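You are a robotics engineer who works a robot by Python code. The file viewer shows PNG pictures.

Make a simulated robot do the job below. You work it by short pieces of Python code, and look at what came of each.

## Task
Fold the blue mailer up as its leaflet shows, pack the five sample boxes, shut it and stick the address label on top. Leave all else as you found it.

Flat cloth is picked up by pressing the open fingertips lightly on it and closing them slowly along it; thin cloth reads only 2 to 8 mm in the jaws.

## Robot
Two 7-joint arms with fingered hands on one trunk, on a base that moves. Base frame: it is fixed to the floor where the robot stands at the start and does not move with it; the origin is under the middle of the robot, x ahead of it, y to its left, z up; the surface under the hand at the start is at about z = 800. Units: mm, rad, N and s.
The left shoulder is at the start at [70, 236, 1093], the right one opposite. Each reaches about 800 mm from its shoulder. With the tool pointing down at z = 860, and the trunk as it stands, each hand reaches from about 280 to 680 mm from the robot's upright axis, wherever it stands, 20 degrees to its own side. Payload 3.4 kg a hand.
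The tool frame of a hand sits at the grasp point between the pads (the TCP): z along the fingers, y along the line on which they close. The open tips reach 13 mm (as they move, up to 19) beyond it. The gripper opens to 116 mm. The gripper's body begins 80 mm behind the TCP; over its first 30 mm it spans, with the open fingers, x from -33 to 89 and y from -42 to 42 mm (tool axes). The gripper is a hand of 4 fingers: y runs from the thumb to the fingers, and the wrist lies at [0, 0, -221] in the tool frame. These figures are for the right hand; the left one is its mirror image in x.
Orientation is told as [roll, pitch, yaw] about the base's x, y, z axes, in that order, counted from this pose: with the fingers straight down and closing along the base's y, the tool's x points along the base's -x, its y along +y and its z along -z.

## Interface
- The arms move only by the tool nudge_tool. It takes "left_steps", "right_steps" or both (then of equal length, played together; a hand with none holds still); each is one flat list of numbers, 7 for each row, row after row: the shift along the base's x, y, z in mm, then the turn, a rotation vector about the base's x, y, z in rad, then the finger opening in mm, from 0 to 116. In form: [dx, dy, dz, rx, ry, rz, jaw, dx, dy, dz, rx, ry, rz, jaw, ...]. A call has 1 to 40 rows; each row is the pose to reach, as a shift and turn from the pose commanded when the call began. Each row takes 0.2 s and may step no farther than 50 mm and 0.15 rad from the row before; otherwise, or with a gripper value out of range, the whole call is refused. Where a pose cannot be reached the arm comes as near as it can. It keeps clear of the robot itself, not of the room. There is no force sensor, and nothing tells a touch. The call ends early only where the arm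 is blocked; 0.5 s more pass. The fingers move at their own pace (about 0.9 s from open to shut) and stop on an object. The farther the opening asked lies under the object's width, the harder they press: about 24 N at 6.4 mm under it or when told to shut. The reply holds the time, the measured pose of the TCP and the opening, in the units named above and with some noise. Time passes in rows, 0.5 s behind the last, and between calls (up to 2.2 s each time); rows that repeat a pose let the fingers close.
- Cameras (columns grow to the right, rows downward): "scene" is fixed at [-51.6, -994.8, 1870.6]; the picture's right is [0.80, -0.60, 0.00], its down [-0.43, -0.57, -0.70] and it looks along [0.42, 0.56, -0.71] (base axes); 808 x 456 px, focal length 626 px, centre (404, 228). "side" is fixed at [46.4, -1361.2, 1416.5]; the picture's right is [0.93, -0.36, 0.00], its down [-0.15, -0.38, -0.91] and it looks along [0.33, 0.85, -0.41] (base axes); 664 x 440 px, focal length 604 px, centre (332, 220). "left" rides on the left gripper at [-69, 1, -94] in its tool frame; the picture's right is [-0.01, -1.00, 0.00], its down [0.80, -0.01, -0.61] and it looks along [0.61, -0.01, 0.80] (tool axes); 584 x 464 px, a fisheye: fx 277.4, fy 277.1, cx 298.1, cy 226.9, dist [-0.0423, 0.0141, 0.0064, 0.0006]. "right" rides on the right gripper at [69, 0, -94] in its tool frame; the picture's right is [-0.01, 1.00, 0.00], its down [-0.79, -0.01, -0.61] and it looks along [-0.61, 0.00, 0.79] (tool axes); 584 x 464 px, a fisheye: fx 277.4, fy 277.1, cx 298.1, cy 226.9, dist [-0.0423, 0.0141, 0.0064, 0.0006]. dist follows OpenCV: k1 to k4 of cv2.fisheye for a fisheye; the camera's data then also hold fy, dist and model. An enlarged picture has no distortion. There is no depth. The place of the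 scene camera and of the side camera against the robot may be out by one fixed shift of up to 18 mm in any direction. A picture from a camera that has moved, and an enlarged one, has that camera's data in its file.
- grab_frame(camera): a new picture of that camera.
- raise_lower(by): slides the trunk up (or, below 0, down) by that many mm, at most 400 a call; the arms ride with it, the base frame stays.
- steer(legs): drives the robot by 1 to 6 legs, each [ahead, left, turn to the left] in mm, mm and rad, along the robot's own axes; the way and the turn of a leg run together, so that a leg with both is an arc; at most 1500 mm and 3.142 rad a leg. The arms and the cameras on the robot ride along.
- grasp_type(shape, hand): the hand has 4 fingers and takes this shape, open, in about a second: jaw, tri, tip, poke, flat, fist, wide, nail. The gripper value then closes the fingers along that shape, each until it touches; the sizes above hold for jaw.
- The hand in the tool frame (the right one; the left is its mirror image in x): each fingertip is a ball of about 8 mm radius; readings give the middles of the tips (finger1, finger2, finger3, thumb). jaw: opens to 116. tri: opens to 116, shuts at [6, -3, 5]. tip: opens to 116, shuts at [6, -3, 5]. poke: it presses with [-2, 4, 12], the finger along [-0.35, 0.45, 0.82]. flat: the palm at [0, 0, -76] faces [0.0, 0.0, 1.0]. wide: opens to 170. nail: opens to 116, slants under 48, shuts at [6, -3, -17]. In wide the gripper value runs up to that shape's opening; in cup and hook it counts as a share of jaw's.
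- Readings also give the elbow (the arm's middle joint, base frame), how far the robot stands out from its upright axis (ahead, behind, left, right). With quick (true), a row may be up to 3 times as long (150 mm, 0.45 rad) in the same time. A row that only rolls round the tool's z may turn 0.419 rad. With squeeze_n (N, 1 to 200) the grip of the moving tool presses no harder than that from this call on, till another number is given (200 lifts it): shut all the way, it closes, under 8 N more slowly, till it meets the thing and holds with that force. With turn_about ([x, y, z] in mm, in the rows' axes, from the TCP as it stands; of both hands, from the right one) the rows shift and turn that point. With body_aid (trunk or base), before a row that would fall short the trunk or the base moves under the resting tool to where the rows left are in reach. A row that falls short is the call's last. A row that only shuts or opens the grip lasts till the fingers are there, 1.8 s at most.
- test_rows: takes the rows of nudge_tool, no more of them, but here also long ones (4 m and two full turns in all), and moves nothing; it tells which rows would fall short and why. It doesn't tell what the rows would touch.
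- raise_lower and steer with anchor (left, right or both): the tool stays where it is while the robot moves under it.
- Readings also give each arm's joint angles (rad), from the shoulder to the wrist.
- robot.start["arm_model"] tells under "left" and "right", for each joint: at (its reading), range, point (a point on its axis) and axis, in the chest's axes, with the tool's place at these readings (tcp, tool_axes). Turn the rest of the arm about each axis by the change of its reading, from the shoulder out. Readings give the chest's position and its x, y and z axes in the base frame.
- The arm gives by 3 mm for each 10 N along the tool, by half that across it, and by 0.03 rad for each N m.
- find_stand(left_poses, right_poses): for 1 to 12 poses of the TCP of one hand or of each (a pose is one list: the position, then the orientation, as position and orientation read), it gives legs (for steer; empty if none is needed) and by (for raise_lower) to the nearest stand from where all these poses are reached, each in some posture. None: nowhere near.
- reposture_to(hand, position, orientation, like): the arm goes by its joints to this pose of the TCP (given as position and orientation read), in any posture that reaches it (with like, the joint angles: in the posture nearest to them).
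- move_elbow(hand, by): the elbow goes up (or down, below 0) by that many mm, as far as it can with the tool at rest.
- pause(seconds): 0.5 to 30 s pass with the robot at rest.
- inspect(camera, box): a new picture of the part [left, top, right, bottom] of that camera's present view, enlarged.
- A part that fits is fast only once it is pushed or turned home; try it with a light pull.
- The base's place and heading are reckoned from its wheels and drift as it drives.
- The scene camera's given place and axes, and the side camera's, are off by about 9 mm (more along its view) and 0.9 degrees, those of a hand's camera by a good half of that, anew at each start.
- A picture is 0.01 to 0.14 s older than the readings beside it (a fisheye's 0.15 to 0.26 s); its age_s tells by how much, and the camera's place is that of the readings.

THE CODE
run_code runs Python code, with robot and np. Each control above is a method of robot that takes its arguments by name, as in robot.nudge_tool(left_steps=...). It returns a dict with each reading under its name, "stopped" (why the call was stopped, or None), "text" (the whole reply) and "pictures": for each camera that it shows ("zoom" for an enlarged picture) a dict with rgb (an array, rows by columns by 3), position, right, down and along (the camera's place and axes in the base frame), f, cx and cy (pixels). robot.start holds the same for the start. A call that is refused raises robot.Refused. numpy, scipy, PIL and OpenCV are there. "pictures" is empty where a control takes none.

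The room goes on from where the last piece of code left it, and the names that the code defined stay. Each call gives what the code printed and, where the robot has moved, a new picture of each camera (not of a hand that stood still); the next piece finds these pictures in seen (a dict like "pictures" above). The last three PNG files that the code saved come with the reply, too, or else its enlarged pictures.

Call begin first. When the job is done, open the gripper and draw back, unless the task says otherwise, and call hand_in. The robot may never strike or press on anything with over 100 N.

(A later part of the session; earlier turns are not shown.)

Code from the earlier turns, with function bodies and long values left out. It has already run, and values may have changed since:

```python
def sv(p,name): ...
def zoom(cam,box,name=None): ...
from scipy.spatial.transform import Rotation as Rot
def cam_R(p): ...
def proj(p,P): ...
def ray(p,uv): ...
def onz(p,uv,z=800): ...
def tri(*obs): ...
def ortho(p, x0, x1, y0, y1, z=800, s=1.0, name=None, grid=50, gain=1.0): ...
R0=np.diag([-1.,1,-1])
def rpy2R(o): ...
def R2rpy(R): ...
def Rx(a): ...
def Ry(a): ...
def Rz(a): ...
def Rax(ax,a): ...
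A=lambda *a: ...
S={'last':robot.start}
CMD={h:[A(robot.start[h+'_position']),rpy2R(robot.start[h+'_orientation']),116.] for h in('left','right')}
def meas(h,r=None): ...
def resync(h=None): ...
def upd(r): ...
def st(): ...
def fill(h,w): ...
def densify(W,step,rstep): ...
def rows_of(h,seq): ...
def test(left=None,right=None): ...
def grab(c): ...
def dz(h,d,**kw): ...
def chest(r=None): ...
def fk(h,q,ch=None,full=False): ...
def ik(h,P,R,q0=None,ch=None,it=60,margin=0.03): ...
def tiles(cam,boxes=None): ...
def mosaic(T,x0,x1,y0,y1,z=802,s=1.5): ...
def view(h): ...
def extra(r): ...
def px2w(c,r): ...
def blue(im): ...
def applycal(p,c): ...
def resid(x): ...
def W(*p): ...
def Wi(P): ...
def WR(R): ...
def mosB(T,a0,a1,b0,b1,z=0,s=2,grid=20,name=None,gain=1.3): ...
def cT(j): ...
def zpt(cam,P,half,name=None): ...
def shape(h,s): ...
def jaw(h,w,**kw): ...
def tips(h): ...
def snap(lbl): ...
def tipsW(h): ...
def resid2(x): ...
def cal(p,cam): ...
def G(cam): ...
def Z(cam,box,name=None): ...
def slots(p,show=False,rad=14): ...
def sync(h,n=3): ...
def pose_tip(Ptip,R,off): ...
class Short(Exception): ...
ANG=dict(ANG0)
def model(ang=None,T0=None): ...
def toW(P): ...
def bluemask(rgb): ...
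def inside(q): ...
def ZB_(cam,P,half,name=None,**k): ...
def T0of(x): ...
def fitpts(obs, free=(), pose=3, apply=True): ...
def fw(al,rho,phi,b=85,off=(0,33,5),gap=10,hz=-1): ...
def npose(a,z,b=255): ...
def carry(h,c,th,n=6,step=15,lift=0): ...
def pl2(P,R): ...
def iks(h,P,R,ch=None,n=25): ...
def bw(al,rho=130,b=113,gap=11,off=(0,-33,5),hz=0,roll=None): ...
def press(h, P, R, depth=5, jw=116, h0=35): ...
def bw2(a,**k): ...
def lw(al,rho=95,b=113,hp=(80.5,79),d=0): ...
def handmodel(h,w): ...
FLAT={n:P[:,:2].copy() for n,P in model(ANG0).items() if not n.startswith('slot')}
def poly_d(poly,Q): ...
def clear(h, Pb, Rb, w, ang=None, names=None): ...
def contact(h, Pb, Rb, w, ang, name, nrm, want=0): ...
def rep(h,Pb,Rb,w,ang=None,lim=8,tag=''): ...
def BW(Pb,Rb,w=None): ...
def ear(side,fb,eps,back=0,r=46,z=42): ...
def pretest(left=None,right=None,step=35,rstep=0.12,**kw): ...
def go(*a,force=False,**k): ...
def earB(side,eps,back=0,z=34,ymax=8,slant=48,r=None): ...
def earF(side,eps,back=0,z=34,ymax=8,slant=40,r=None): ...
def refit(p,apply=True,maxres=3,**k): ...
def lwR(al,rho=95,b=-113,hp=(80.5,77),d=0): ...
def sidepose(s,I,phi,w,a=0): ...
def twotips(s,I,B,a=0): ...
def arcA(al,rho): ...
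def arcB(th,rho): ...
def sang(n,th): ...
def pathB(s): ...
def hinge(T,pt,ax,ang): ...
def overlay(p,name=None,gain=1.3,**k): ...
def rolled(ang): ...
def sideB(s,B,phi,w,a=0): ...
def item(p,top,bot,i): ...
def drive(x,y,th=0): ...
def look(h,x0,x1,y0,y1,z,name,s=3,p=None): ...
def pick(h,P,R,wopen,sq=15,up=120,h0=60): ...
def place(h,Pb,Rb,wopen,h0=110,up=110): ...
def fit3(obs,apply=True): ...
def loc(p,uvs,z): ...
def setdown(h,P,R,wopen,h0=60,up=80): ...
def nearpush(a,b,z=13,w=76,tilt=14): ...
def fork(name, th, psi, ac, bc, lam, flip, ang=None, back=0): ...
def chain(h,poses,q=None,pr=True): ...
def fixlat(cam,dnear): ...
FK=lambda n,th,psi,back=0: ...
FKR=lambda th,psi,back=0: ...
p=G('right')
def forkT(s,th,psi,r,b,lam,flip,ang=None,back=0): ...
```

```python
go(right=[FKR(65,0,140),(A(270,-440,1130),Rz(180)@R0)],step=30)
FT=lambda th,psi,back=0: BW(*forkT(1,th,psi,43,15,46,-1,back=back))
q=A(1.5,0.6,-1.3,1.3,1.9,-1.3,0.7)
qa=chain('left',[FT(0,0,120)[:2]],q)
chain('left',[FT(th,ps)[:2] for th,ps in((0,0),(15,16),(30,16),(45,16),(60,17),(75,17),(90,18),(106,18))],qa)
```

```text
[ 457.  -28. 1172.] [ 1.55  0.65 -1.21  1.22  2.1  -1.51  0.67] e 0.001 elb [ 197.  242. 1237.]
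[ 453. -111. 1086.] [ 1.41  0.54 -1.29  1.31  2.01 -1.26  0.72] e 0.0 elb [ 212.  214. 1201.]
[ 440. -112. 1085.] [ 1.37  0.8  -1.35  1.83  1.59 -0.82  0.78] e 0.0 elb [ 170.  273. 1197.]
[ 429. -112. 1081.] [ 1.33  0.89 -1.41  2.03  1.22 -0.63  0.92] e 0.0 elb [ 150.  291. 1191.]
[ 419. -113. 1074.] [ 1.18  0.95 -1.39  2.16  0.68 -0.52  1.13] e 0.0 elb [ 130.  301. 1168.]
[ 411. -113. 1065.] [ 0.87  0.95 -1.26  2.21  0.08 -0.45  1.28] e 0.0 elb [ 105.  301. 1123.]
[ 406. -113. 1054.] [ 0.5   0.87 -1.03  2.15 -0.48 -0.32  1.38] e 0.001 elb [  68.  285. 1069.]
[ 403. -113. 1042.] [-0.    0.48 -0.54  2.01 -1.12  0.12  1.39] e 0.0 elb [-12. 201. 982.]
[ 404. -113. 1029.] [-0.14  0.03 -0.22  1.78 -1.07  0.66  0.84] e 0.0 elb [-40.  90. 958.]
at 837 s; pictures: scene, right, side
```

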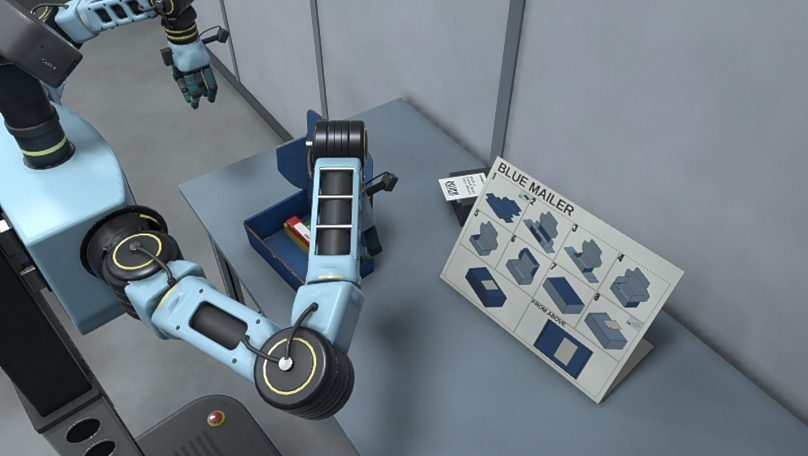

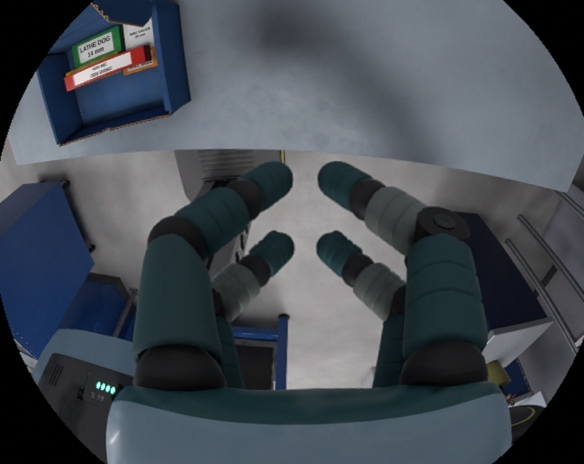

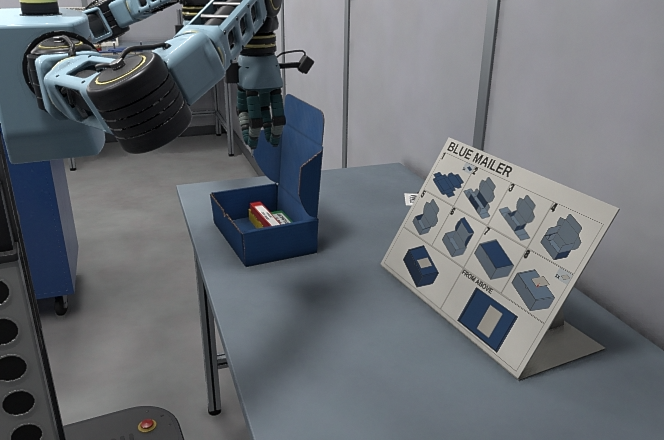

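```python
def R2rpy(R):
    return Rot.from_matrix(R@R0.T).as_euler('xyz')
assert np.allclose(rpy2R(R2rpy(FT(0,0)[1])),FT(0,0)[1],atol=1e-6)
go(left=[(A(330,110,1200),Rz(-40)@R0)],step=30)
Pt=A(400,40,1250); Rt=FT(0,0)[1]
qt,e=ik('left',Pt,Rt,qa); print(np.round(qt,2),e)
q0=A(S['last']['left_joint angles']); print(np.round(q0,2))
for s in np.linspace(0,1,9): print(np.round(fk('left',q0+(qt-q0)*s)[0]))
try:
    r=upd(robot.reposture_to(hand='left',position=Pt.tolist(),orientation=R2rpy(Rt).tolist(),like=qt.tolist())); print(r['stopped'],extra(r)); sync('left',2); sync('right',2); st()
except robot.Refused as ex: print('refused',ex)
```

```text
[ 1.65  0.86 -1.12  1.38  2.21 -1.67  0.76] 2.648285358604684e-05
[ 1.97  0.97 -1.46  1.8  -1.24  1.94 -1.41]
[ 327.  113. 1201.]
[ 328.  -14. 1250.]
[ 346.  -84. 1369.]
[ 407.  -68. 1487.]
[ 499.    5. 1531.]
[ 575.   73. 1476.]
[ 587.   90. 1365.]
[ 519.   63. 1274.]
[ 400.   40. 1250.]
None []
left [ 398.    40.5 1249.1] rpy [ -6.7 -43.6 -83. ] w 10.5 err [0.1 0.  0. ] [-0.  -0.   0.1] q [ 1.61  0.86 -1.05  1.39  2.18 -1.7   0.78] elb [ 158.  289. 1255.]
right [ 271.9 -441.6 1129.3] rpy [ 1.0e-01  4.0e-01 -1.8e+02] w 10.7 err [0. 0. 0.] [-0. -0.  0.] q [ 1.67  1.42 -1.25  2.23 -1.3   1.89 -0.67] elb [  64. -649. 1249.]
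t 845.1 base [-86.9, -152.6, 0.044] chest z 1232.9 stopped None
at 845 s; pictures: scene, left, side
```

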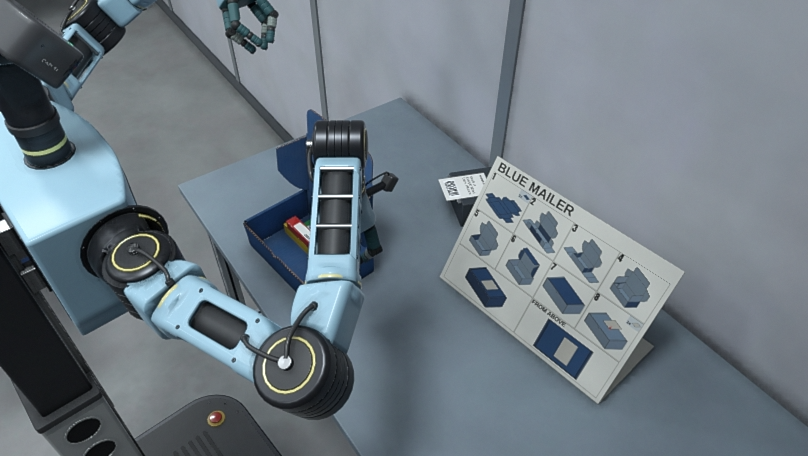

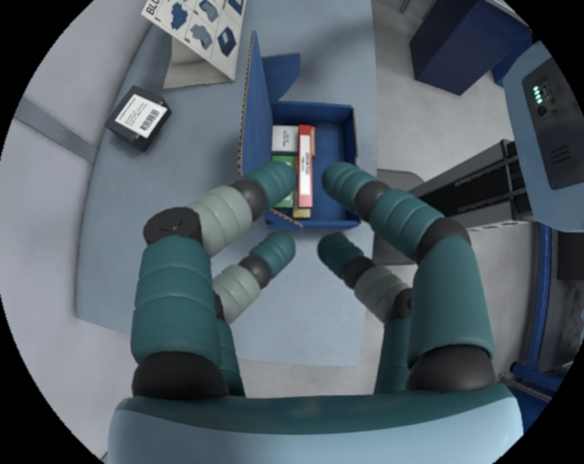

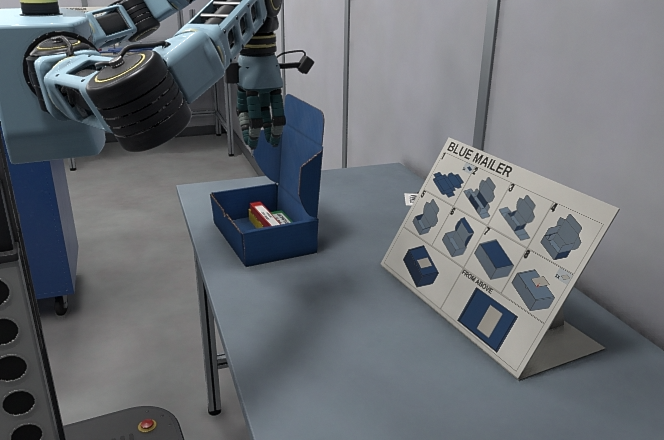

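```python
jaw('left',8)
go(right=[(A(330,-440,1130),Rz(92)@R0,110)],rstep=0.14)
go(right=[(A(400,-440,1060),Rx(35)@Rz(92)@R0)],step=30)
go(left=[FT(0,0,130)],step=30); sync('left',2)
go(left=[FT(0,0,84)],step=12); st()
p=G('left'); overlay(p,'ov.png',s=2)
pr=G('right'); overlay(pr,'ovr.png',s=2)
```

```text
left [ 456.   -53.5 1144.9] rpy [ -6.4 -43.8 -83.4] w 7.5 err [ 0.1 -0.8 -0.8] [-0.  -0.1 -0.1] q [ 1.45  0.63 -1.15  1.31  2.03 -1.44  0.72] elb [ 200.  239. 1219.]
right [ 400.7 -442.1 1061. ] rpy [ -1.7 -35.2  92.8] w 111.6 err [ 0.7 -2.1  1. ] [ 0.2 -0.2  0.2] q [ 1.42  1.31 -1.36  1.59 -1.03  1.44  0.26] elb [  97. -637. 1224.]
t 854.3 base [-86.9, -152.6, 0.044] chest z 1234.2 stopped None
at 854 s; pictures: scene, right, left, side, ov.png, ovr.png
```

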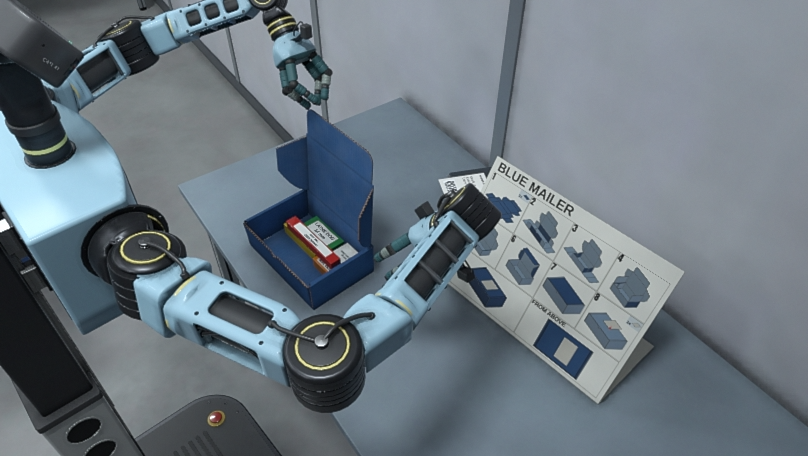

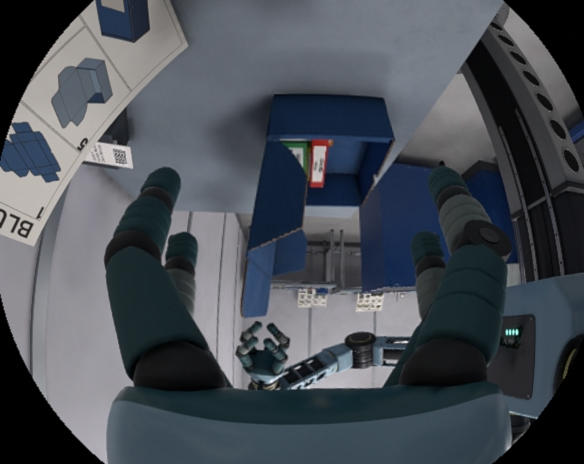

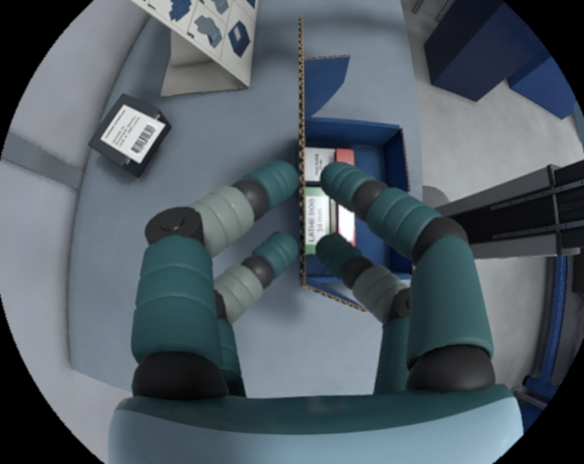

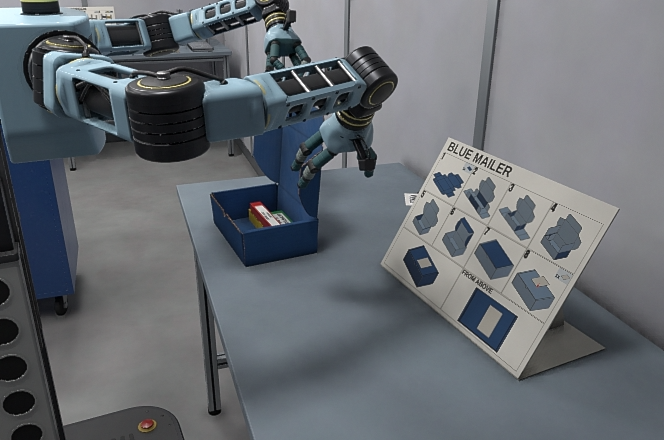

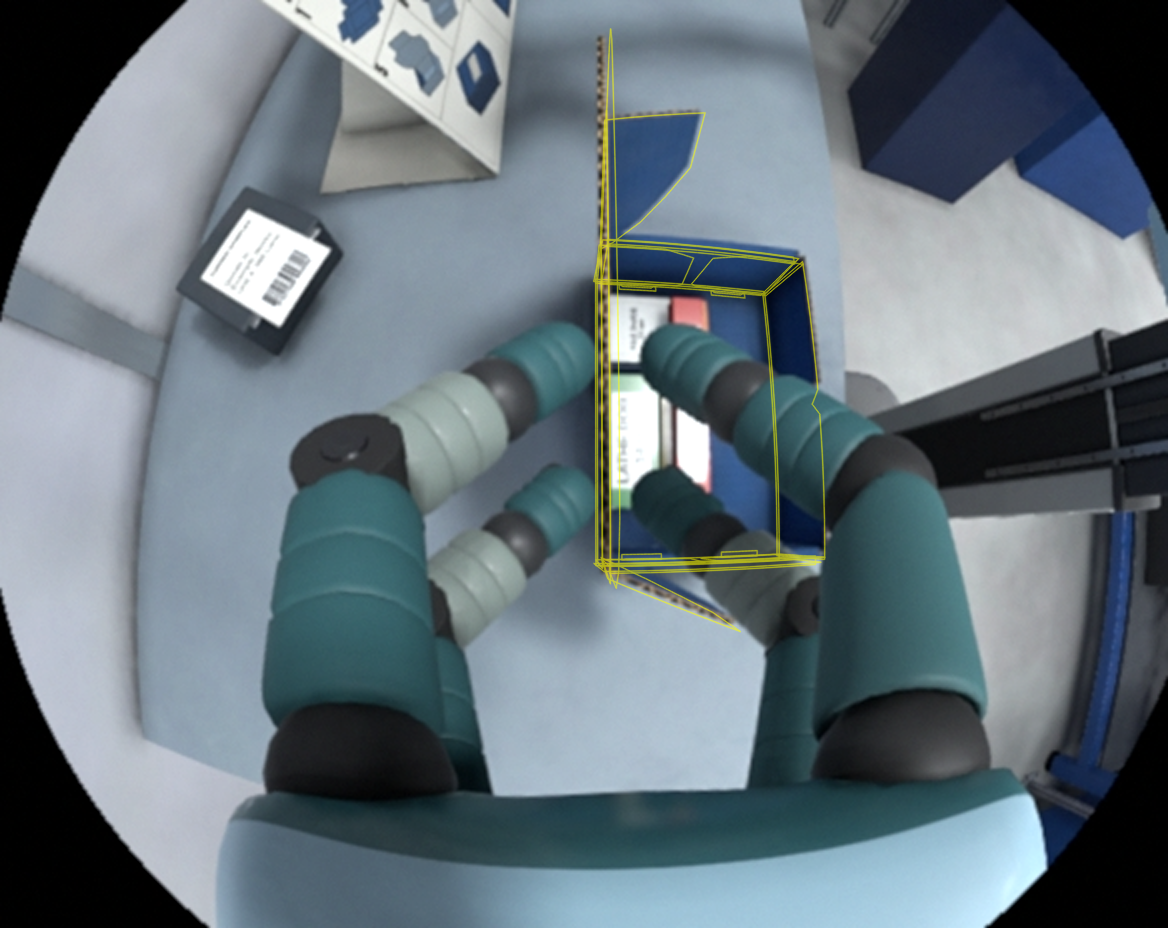

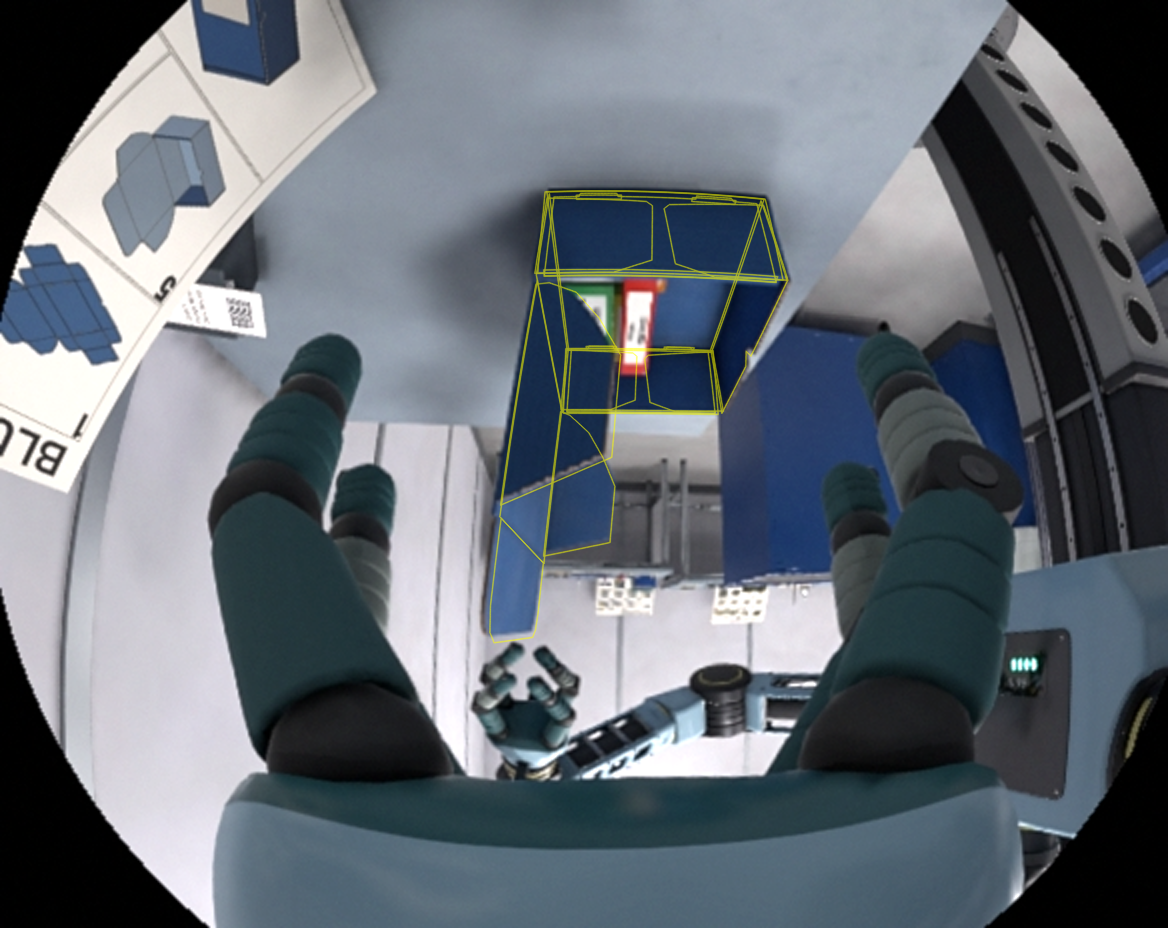

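```python
ANG['lid']=-2.3
go(left=[FT(0,0,80)],step=5)
sw=[FT(0,0),FT(0,10)]+[FT(t,11+min(t,32)/4) for t in range(5,106,5)]
print(pretest(left=sw,step=20,rstep=0.12))
go(left=[FT(0,0)],step=8)
p=G('left'); overlay(p,'ov0.png',s=1.3)
go(left=[FT(0,10)]+[FT(t,11+min(t,32)/4) for t in range(5,56,5)],step=10,rstep=0.08); st()
p=G('left'); overlay(p,'ov.png',s=1.5,ang={'tuck':55})
ZB_('right',W(50,0,200),130,'ovr.png',ang={'tuck':55})
```

```text
([], 28)
left [ 413.6 -112.6 1067.4] rpy [  74.   -15.2 -129.5] w 7.5 err [-1.7  0.1 -0.8] [-0.2  0.6  0.1] q [ 0.86  0.94 -1.18  2.22  0.3  -0.5   1.13] elb [ 105.  299. 1118.]
right [ 400.3 -442.4 1061.1] rpy [ -1.7 -35.2  92.8] w 111.6 err [ 0.3 -2.4  1.1] [ 0.2 -0.2  0.2] q [ 1.43  1.3  -1.36  1.59 -1.02  1.44  0.27] elb [ 102. -639. 1222.]
t 863.5 base [-86.9, -152.6, 0.044] chest z 1230.7 stopped None
at 864 s; pictures: scene, left, side, ov0.png, ov.png, ovr.png
```

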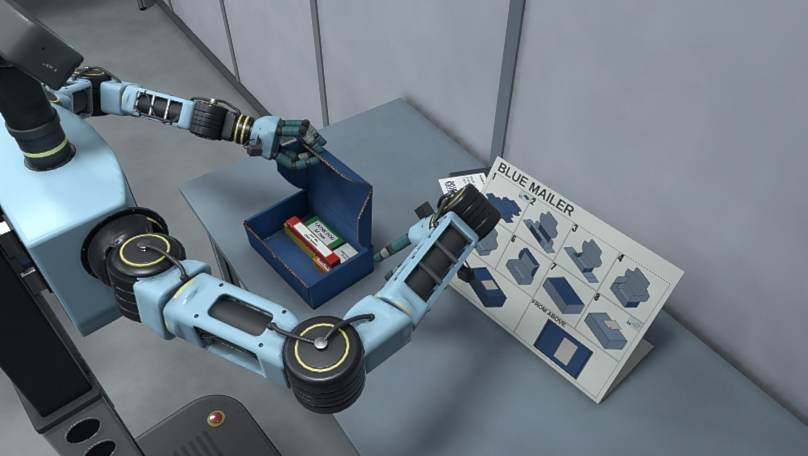

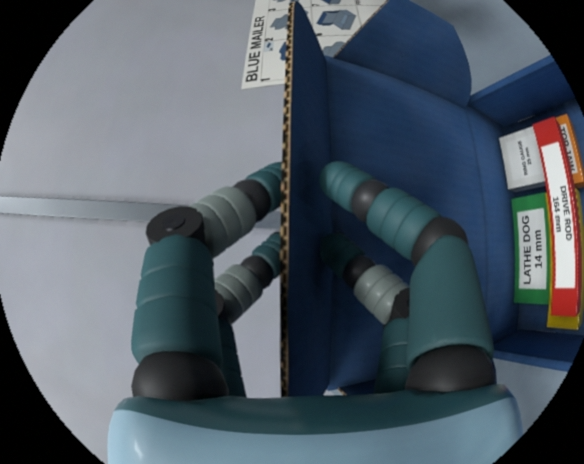

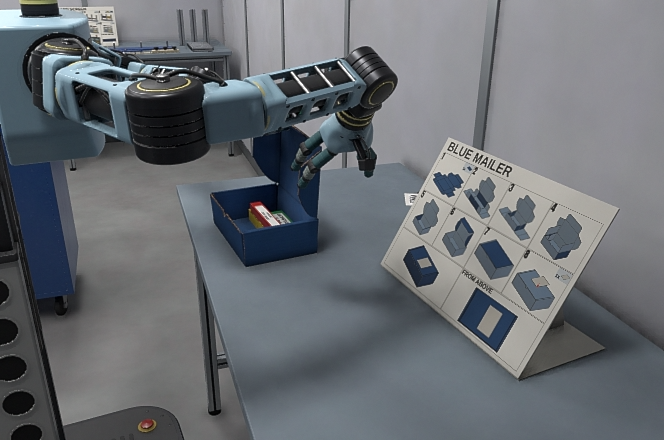

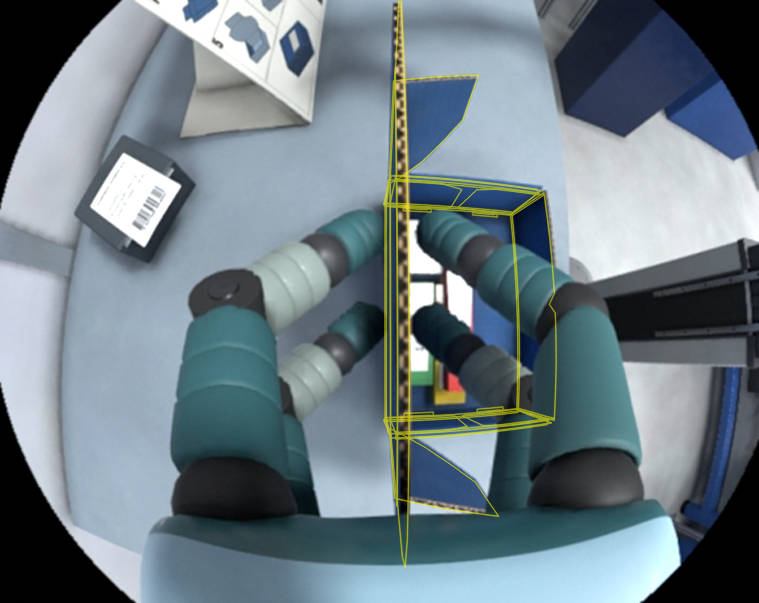

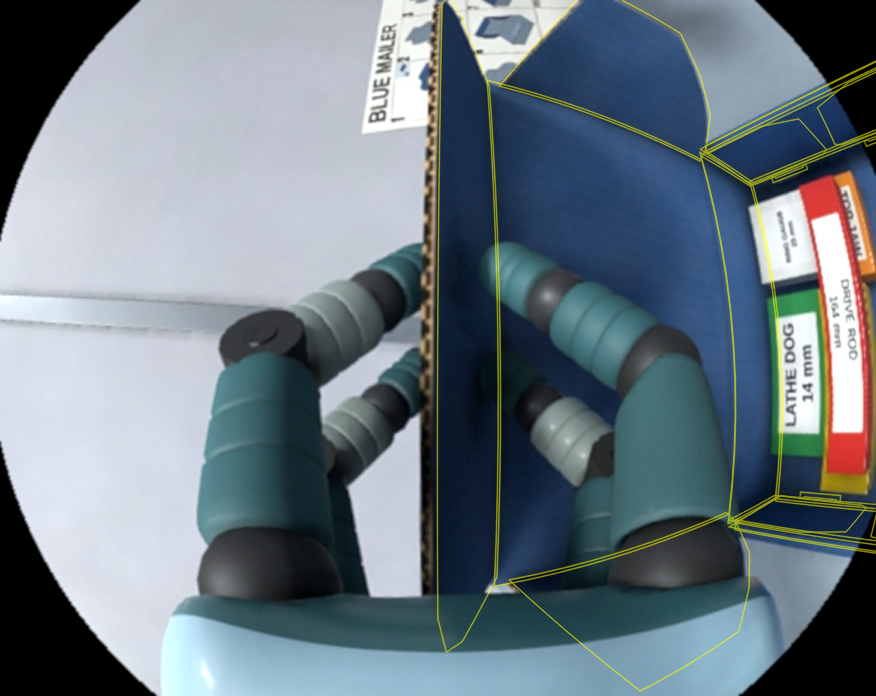

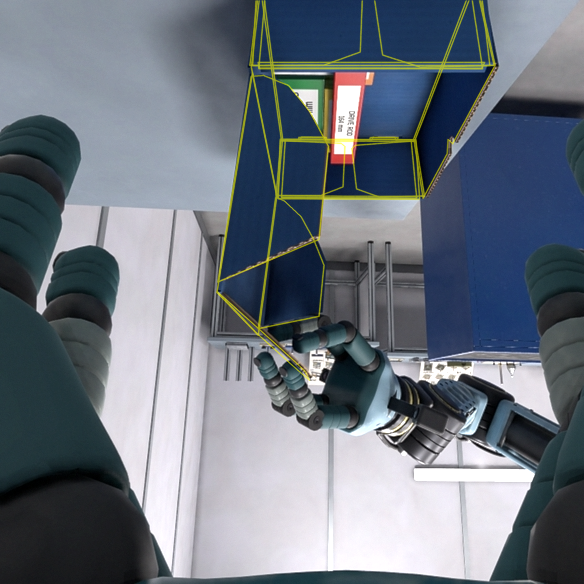

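```python
go(left=[FT(t,19) for t in range(60,86,5)],step=10,rstep=0.08); st()
p=G('left'); overlay(p,'ov.png',s=1.5,ang={'tuck':85})
ZB_('right',W(50,0,200),130,'ovr.png',ang={'tuck':85})
```

```text
left [ 405.2 -113.3 1046.2] rpy [  96.     5.4 -131.9] w 8.1 err [-0.4 -0.2 -0.2] [-0.2  0.6 -0.5] q [ 0.14  0.65 -0.7   2.07 -0.61 -0.06  1.09] elb [  16.  241. 1009.]
right [ 400.7 -442.3 1060.9] rpy [ -1.5 -35.2  92.8] w 111.6 err [ 0.7 -2.3  0.9] [ 0.2 -0.1  0.2] q [ 1.43  1.3  -1.36  1.59 -1.03  1.44  0.27] elb [ 102. -639. 1222.]
t 866.7 base [-86.9, -152.6, 0.044] chest z 1230.6 stopped None
at 867 s; pictures: scene, left, side, ov.png, ovr.png
```

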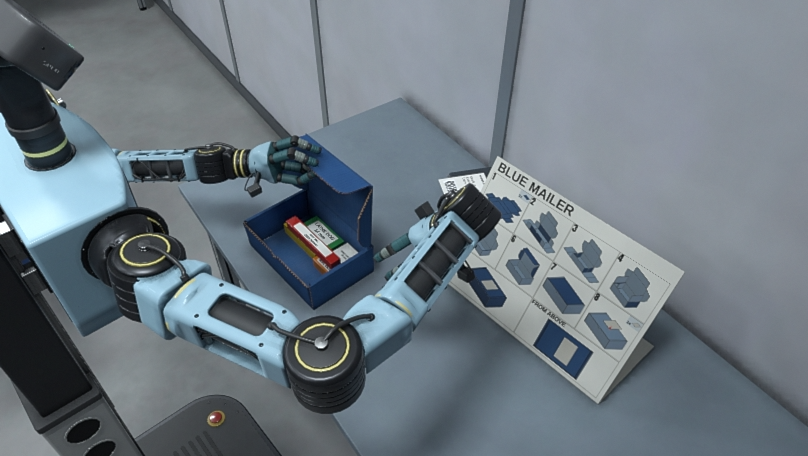

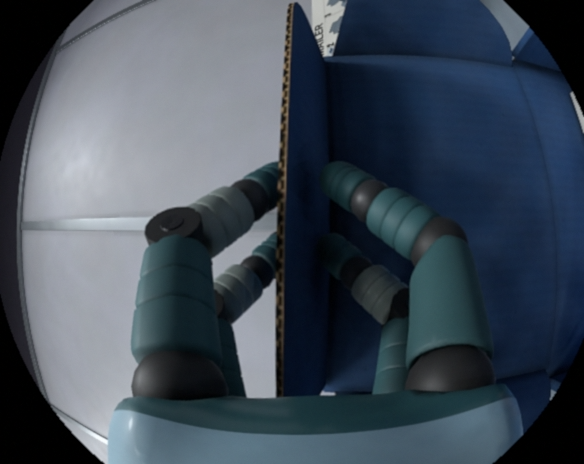

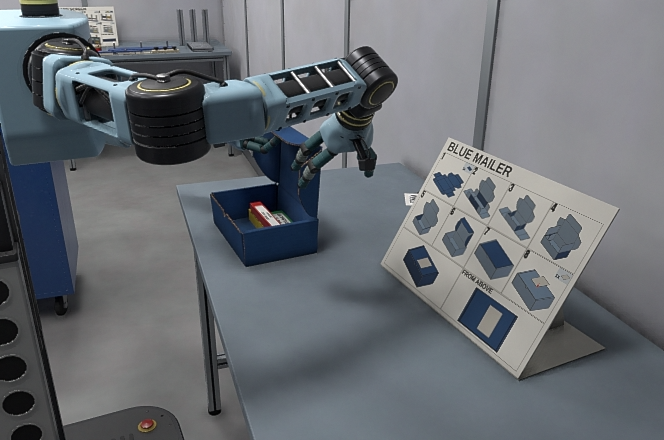

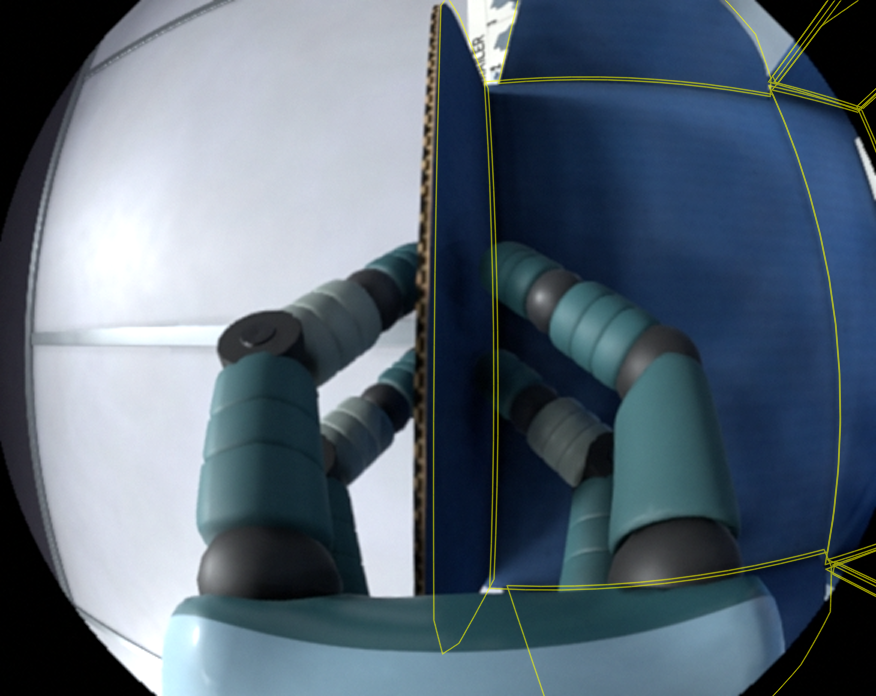

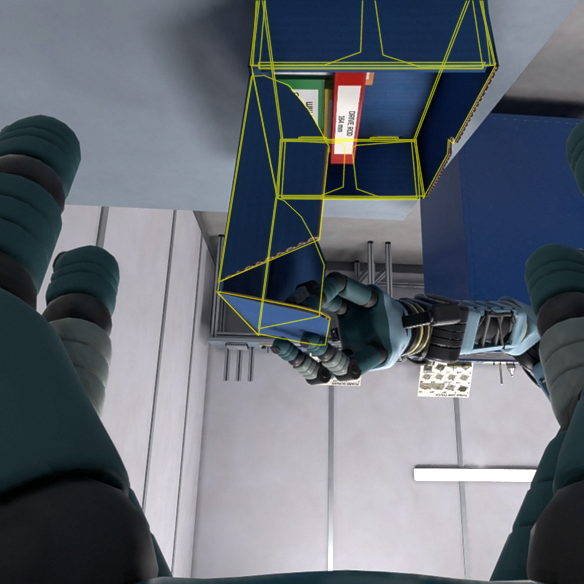

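```python
go(left=[FT(t,20) for t in (90,95,100,105)],step=10,rstep=0.08); st()
ZB_('right',W(50,0,200),130,'ovr0.png',ang={'tuck':105})
go(left=[FT(t,ps) for t,ps in((100,19),(92,17),(84,15),(76,13),(68,10),(67,5),(67,0))],step=10,rstep=0.08)
go(left=[FT(67,0,85),FT(67,0,110)],step=12); st()
ZB_('right',W(50,0,200),130,'ovr.png',ang={'tuck':67})
```

```text
left [ 404.7 -113.3 1030.3] rpy [ 112.1   19.3 -128. ] w 7.1 err [-1.2 -0.2 -0. ] [-0.5  0.6 -0.2] q [-0.1   0.18 -0.33  1.79 -0.83  0.56  0.71] elb [-34. 130. 957.]
right [ 400.6 -442.4 1060.9] rpy [ -1.7 -35.2  92.8] w 111.6 err [ 0.6 -2.4  0.9] [ 0.2 -0.2  0.2] q [ 1.43  1.3  -1.36  1.59 -1.03  1.44  0.26] elb [ 101. -635. 1220.]
t 868.8 base [-86.9, -152.6, 0.044] chest z 1230.3 stopped None
of 11 rows: ['left hand would fall short: row 11 (row 11: joint 4 at its end (1 is at the shoulder); short by 8.0 mm and 0.0 rad; the last pose is in reach with the trunk moved by 50.0 mm; with body_aid the robot looks for a place from which the rows are in reach)']
Traceback (most recent call last):
  File "code138", line 4, in <module>
    go(left=[FT(67,0,85),FT(67,0,110)],step=12); st()
    ~~^^^^^^^^^^^^^^^^^^^^^^^^^^^^^^^^^^^^^^^^^
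  File "code50", line 11, in go
    if bad: print('of',n,'rows:',bad); raise Short('test failed, nothing moved')
                                       ^^^^^^^^^^^^^^^^^^^^^^^^^^^^^^^^^^^^^^^^^
Short: test failed, nothing moved
at 874 s; pictures: scene, left, side, ovr0.png
```

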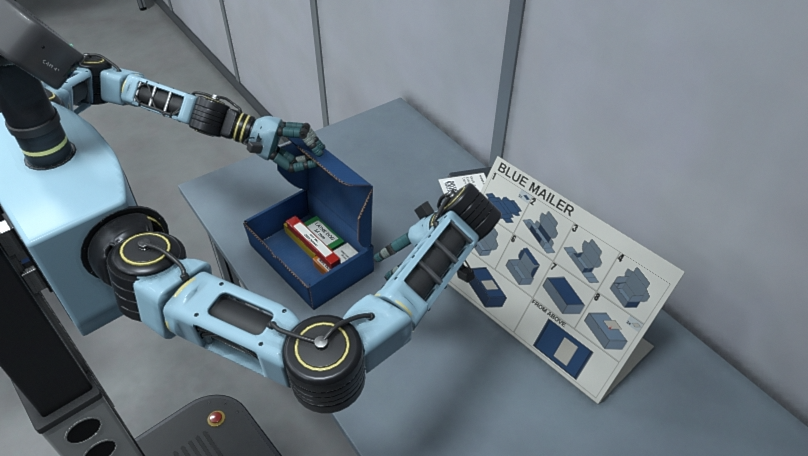

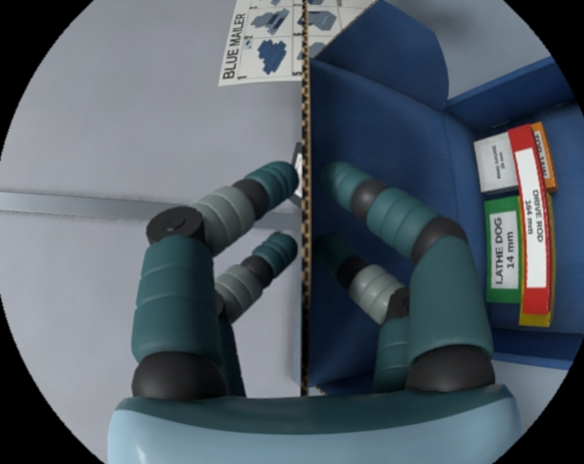

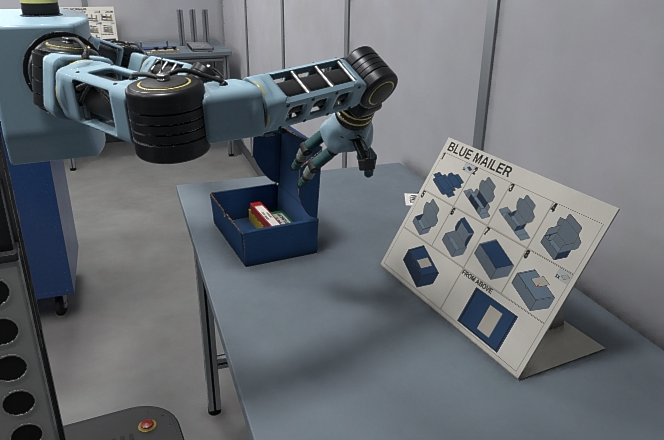

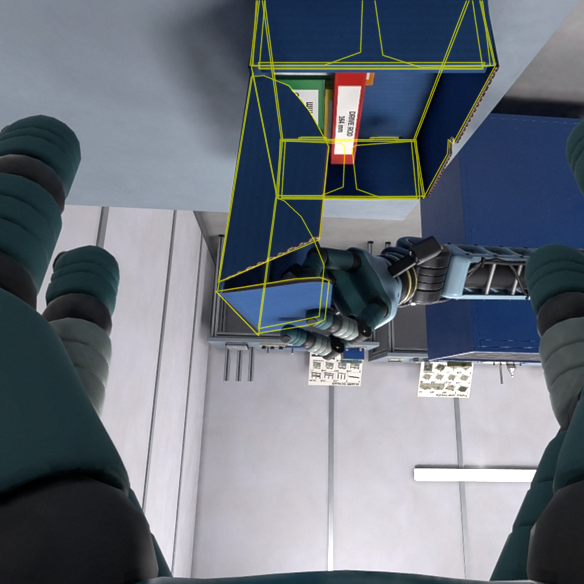

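```python
go(left=[FT(67,0,86)],step=12); 
P=CMD['left'][0].copy()
go(left=[(P+A(-5,15,30),),(P+A(10,60,90),)],step=15); st()
ANG['tuck']=67
ZB_('right',W(50,0,200),130,'ovr.png')
```

```text
left [ 363.8    5.3 1179.2] rpy [  68.9  -19.3 -128. ] w 7.2 err [ 0.2  0.7 -1.3] [-0.1 -0.1  0.1] q [ 1.29  1.55 -1.2   2.44  1.49 -0.42  0.52] elb [  -6.  362. 1235.]
right [ 400.6 -441.5 1061.2] rpy [ -1.7 -35.1  92.8] w 111.6 err [ 0.6 -1.5  1.2] [ 0.1 -0.3  0.1] q [ 1.43  1.3  -1.36  1.59 -1.03  1.44  0.26] elb [  99. -636. 1222.]
t 878.0 base [-86.9, -152.6, 0.044] chest z 1231.0 stopped None
at 878 s; pictures: scene, left, side, ovr.png
```

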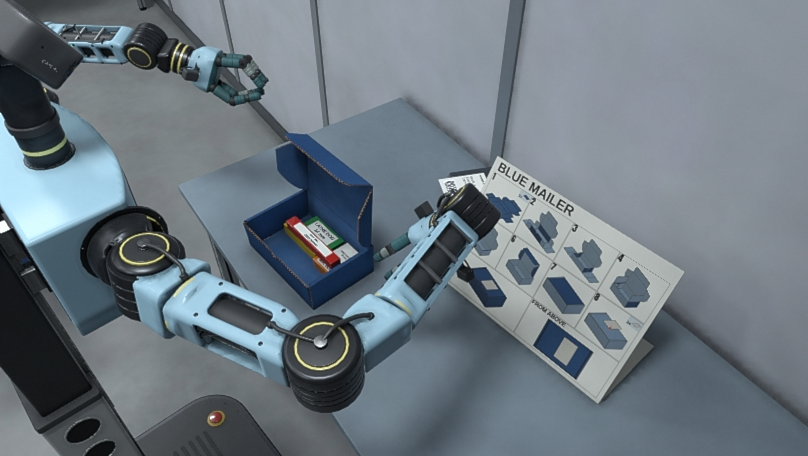

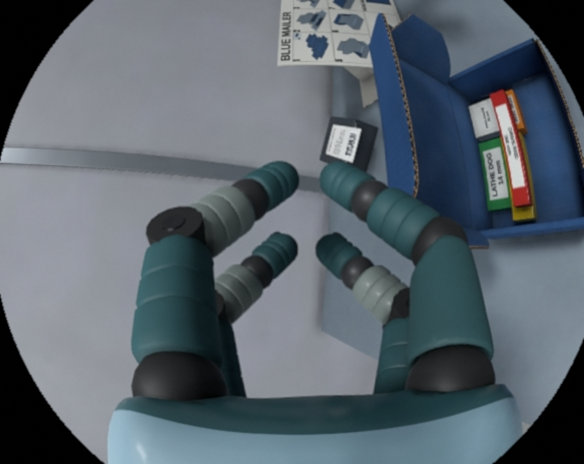

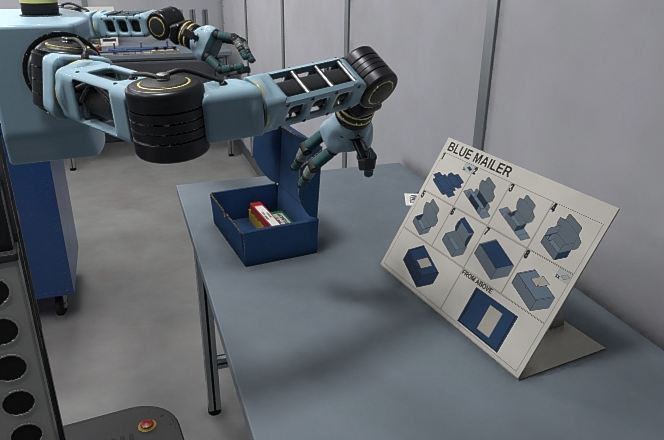

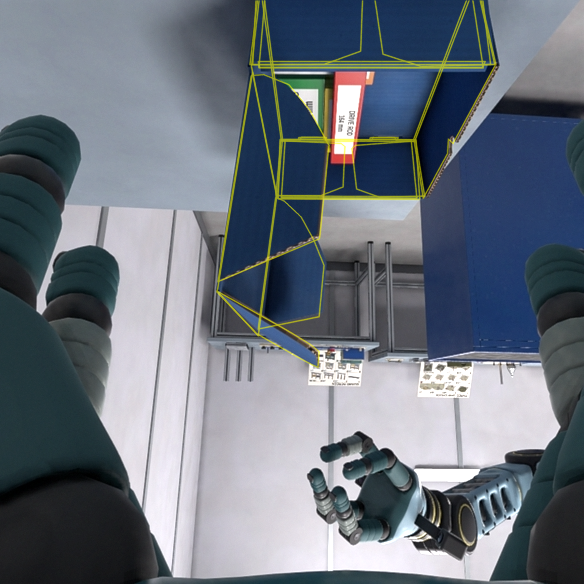

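```python
def wpush(s,lid,out=0,gam=35,rho=120,df=42,bf=123.5,br=101,dr=-13):
    h='left' if s==1 else 'right'
    model({'lid':lid}); T=model.Ts['lid']
    Uf=A(160+rho,s*bf,df); Ur=A(160+rho,s*br,dr); y=Uf-Ur; D=np.linalg.norm(y); y/=D
    z0=np.cross(A(1,0,0),y); z0*=np.sign(-s*z0[1]); g=np.radians(gam)
    z=z0*np.cos(g)-A(1,0,0)*np.sin(g); up=z0*np.sin(g)+A(1,0,0)*np.cos(g)
    x=-up if h=='left' else up; yy=np.cross(z,x); Rf=np.c_[x,yy,z]
    P=(Uf+Ur)/2-19*up-4.6*z+A(0,s*out,0)
    return T[:3,:3]@P+T[:3,3],T[:3,:3]@Rf,D-16
for s,h in((1,'left'),(-1,'right')):
    print(h)
    for lid,out,wa in((-2.3,45,63),(-2.3,0,93),(30,0,93),(58,0,93)):
        P,R,w=wpush(s,lid,out); rep(h,P,R,w,{'lid':lid,'wL':wa,'wR':wa},lim=15,tag=f'lid{lid} w{w:.0f} wrist {np.round(W(*(P+R@A(0,0,-221))))}')
    ps=[BW(*wpush(s,l,o))[:2] for l,o in((-2.3,45),(-2.3,0),(15,0),(30,0),(45,0),(58,0))]
    chain(h,ps,A(1.4,0.7,-1.2,1.3,1.9,-1.4,0.7) if h=='left' else A(1.4,0.7,-1.2,1.3,-1.2,1.4,-2.4))
```

```text
left
lid-2.3 w43 wrist [ 503.  211. 1106.] [ 85. 171. 184.] {}
lid-2.3 w43 wrist [ 505.  166. 1106.] [ 85. 126. 184.] {'lid': (2.0, 'tip'), 'wL': (0.3, 'tip', [280.0, 159.0])}
lid30 w43 wrist [ 371.  161. 1114.] [ 28. 126. 168.] {'lid': (2.0, 'tip'), 'wL': (0.3, 'tip', [280.0, 159.0])}
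lid58 w43 wrist [ 267.  157. 1061.] [ -8. 126. 130.] {'lid': (2.0, 'tip'), 'wL': (0.3, 'tip', [280.0, 159.0])}
[430.  41. 986.] [ 1.2   0.52 -1.16  0.7   2.15 -1.77 -0.17] e 0.0 elb [ 201.  212. 1150.]
[431.  -4. 986.] [ 1.18  0.48 -1.16  0.78  2.15 -1.69 -0.08] e 0.0 elb [ 205.  202. 1145.]
[400.  -6. 981.] [ 1.04  0.79 -1.12  1.37  2.08 -1.36 -0.1 ] e 0.0 elb [ 149.  273. 1135.]
[374.  -7. 970.] [ 0.91  0.98 -1.09  1.7   1.99 -1.09 -0.19] e 0.0 elb [ 105.  308. 1136.]
[353.  -7. 951.] [ 0.77  1.14 -1.08  1.93  1.88 -0.8  -0.32] e 0.0 elb [  65.  330. 1141.]
[338.  -8. 932.] [ 0.63  1.22 -1.1   2.05  1.79 -0.53 -0.48] e 0.001 elb [  38.  340. 1144.]
right
lid-2.3 w43 wrist [ 530. -465. 1106.] [  85. -171.  184.] {}
lid-2.3 w43 wrist [ 528. -420. 1106.] [  85. -126.  184.] {'lid': (2.0, 'tip'), 'wR': (0.3, 'tip', [280.0, -159.0])}
lid30 w43 wrist [ 394. -425. 1114.] [  28. -126.  168.] {'lid': (2.0, 'tip'), 'wR': (0.3, 'tip', [280.0, -159.0])}
lid58 w43 wrist [ 290. -429. 1061.] [  -8. -126.  130.] {'lid': (2.0, 'tip'), 'wR': (0.3, 'tip', [280.0, -159.0])}
[ 443. -301.  986.] [ 0.83  0.39 -0.3   1.04 -1.65  1.98 -2.97] e 0.155 elb [ 201. -471. 1079.]
[ 441. -256.  986.] [ 0.81  0.32 -0.3   0.97 -1.67  1.94 -2.97] e 0.177 elb [ 202. -452. 1071.]
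[ 409. -257.  981.] [ 0.5   0.45 -0.2   1.45 -1.69  1.8  -2.97] e 0.317 elb [ 138. -491. 1027.]
[ 384. -258.  970.] [ 0.22  0.76 -0.2   1.82 -1.65  1.45 -2.97] e 0.52 elb [  69. -564. 1040.]
[ 363. -259.  951.] [ 1.15  1.22 -1.53  2.12 -1.6   0.59 -2.97] e 0.203 elb [ 112. -624. 1183.]
[ 348. -259.  932.] [ 1.85  1.08 -2.54  2.05 -2.83 -0.18 -1.88] e 0.051 elb [ 143. -610. 1249.]
at 878 s; pictures: none, as the robot has not moved
```

```python
def WP(s,lid,out=0,**k):
    P,R,w=wpush(s,lid,out,**k)
    if s==-1: R=R@Rz(180)
    return P,R,w
for lid,out,wa in((-2.3,45,63),(-2.3,0,93),(30,0,93),(58,0,93)):
    P,R,w=WP(-1,lid,out); rep('right',P,R,w,{'lid':lid,'wL':wa,'wR':wa},lim=25)
chain('right',[BW(*WP(-1,l,o))[:2] for l,o in((-2.3,45),(-2.3,0),(30,0),(58,0))])
PL,RL,w=WP(1,-2.3,90); PR,RR,_=WP(-1,-2.3,70)
go(left=[BW(PL+A(-20,0,110),RL,w)],step=30)
go(left=[BW(PL,RL,w)],right=[BW(PR,RR,w)],step=20)
sync('left',2); sync('right',1)
go(left=[BW(*WP(1,-2.3,45))],right=[BW(*WP(-1,-2.3,45))],step=12); st()
p=G('left'); overlay(p,'ov.png',s=1.6)
pr=G('right'); overlay(pr,'ovr.png',s=1.6)
```

```text
[  85. -171.  184.] {'lid': (23.6, 'tip'), 'wR': (17.5, 'tip')}
 [  85. -126.  184.] {'lid': (2.0, 'tip'), 'wR': (0.3, 'tip', [280.0, -159.0])}
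 [  28. -126.  168.] {'lid': (2.0, 'tip'), 'wR': (0.3, 'tip', [280.0, -159.0])}
 [  -8. -126.  130.] {'lid': (2.0, 'tip'), 'sR': (19.3, 'tip'), 'bR': (19.1, 'tip'), 'iR': (23.6, 'tip'), 'wR': (0.3, 'tip', [280.0, -159.0])}
[ 443. -301.  986.] [ 1.29  0.56 -1.42  0.71 -0.78  1.71 -0.21] e 0.0 elb [ 232. -494. 1166.]
[ 441. -256.  986.] [ 1.28  0.52 -1.42  0.79 -0.78  1.62 -0.14] e 0.0 elb [ 236. -485. 1164.]
[ 384. -258.  970.] [ 1.14  1.04 -1.39  1.7  -0.99  0.98 -0.26] e 0.0 elb [ 149. -598. 1169.]
[ 348. -259.  932.] [ 0.93  1.27 -1.44  2.05 -1.22  0.43 -0.56] e 0.001 elb [  89. -632. 1170.]
left [428.7  40.4 989.2] rpy [  -9.2  -56.8 -102.3] w 41.3 err [-1.  -0.2  2.7] [-0.1  0.1  0.1] q [ 1.27  0.59 -1.38  0.78  2.34 -1.7  -0.18] elb [ 195.  227. 1167.]
right [ 442.7 -300.9  989. ] rpy [  8.8 -56.7 107.4] w 43.6 err [-0.5 -0.1  2.5] [ 0.1 -0.1  0.1] q [ 1.26  0.61 -1.37  0.8  -0.81  1.69 -0.18] elb [ 224. -506. 1162.]
t 886.7 base [-86.9, -152.6, 0.044] chest z 1232.9 stopped None
at 887 s; pictures: scene, right, left, side, ov.png, ovr.png
```

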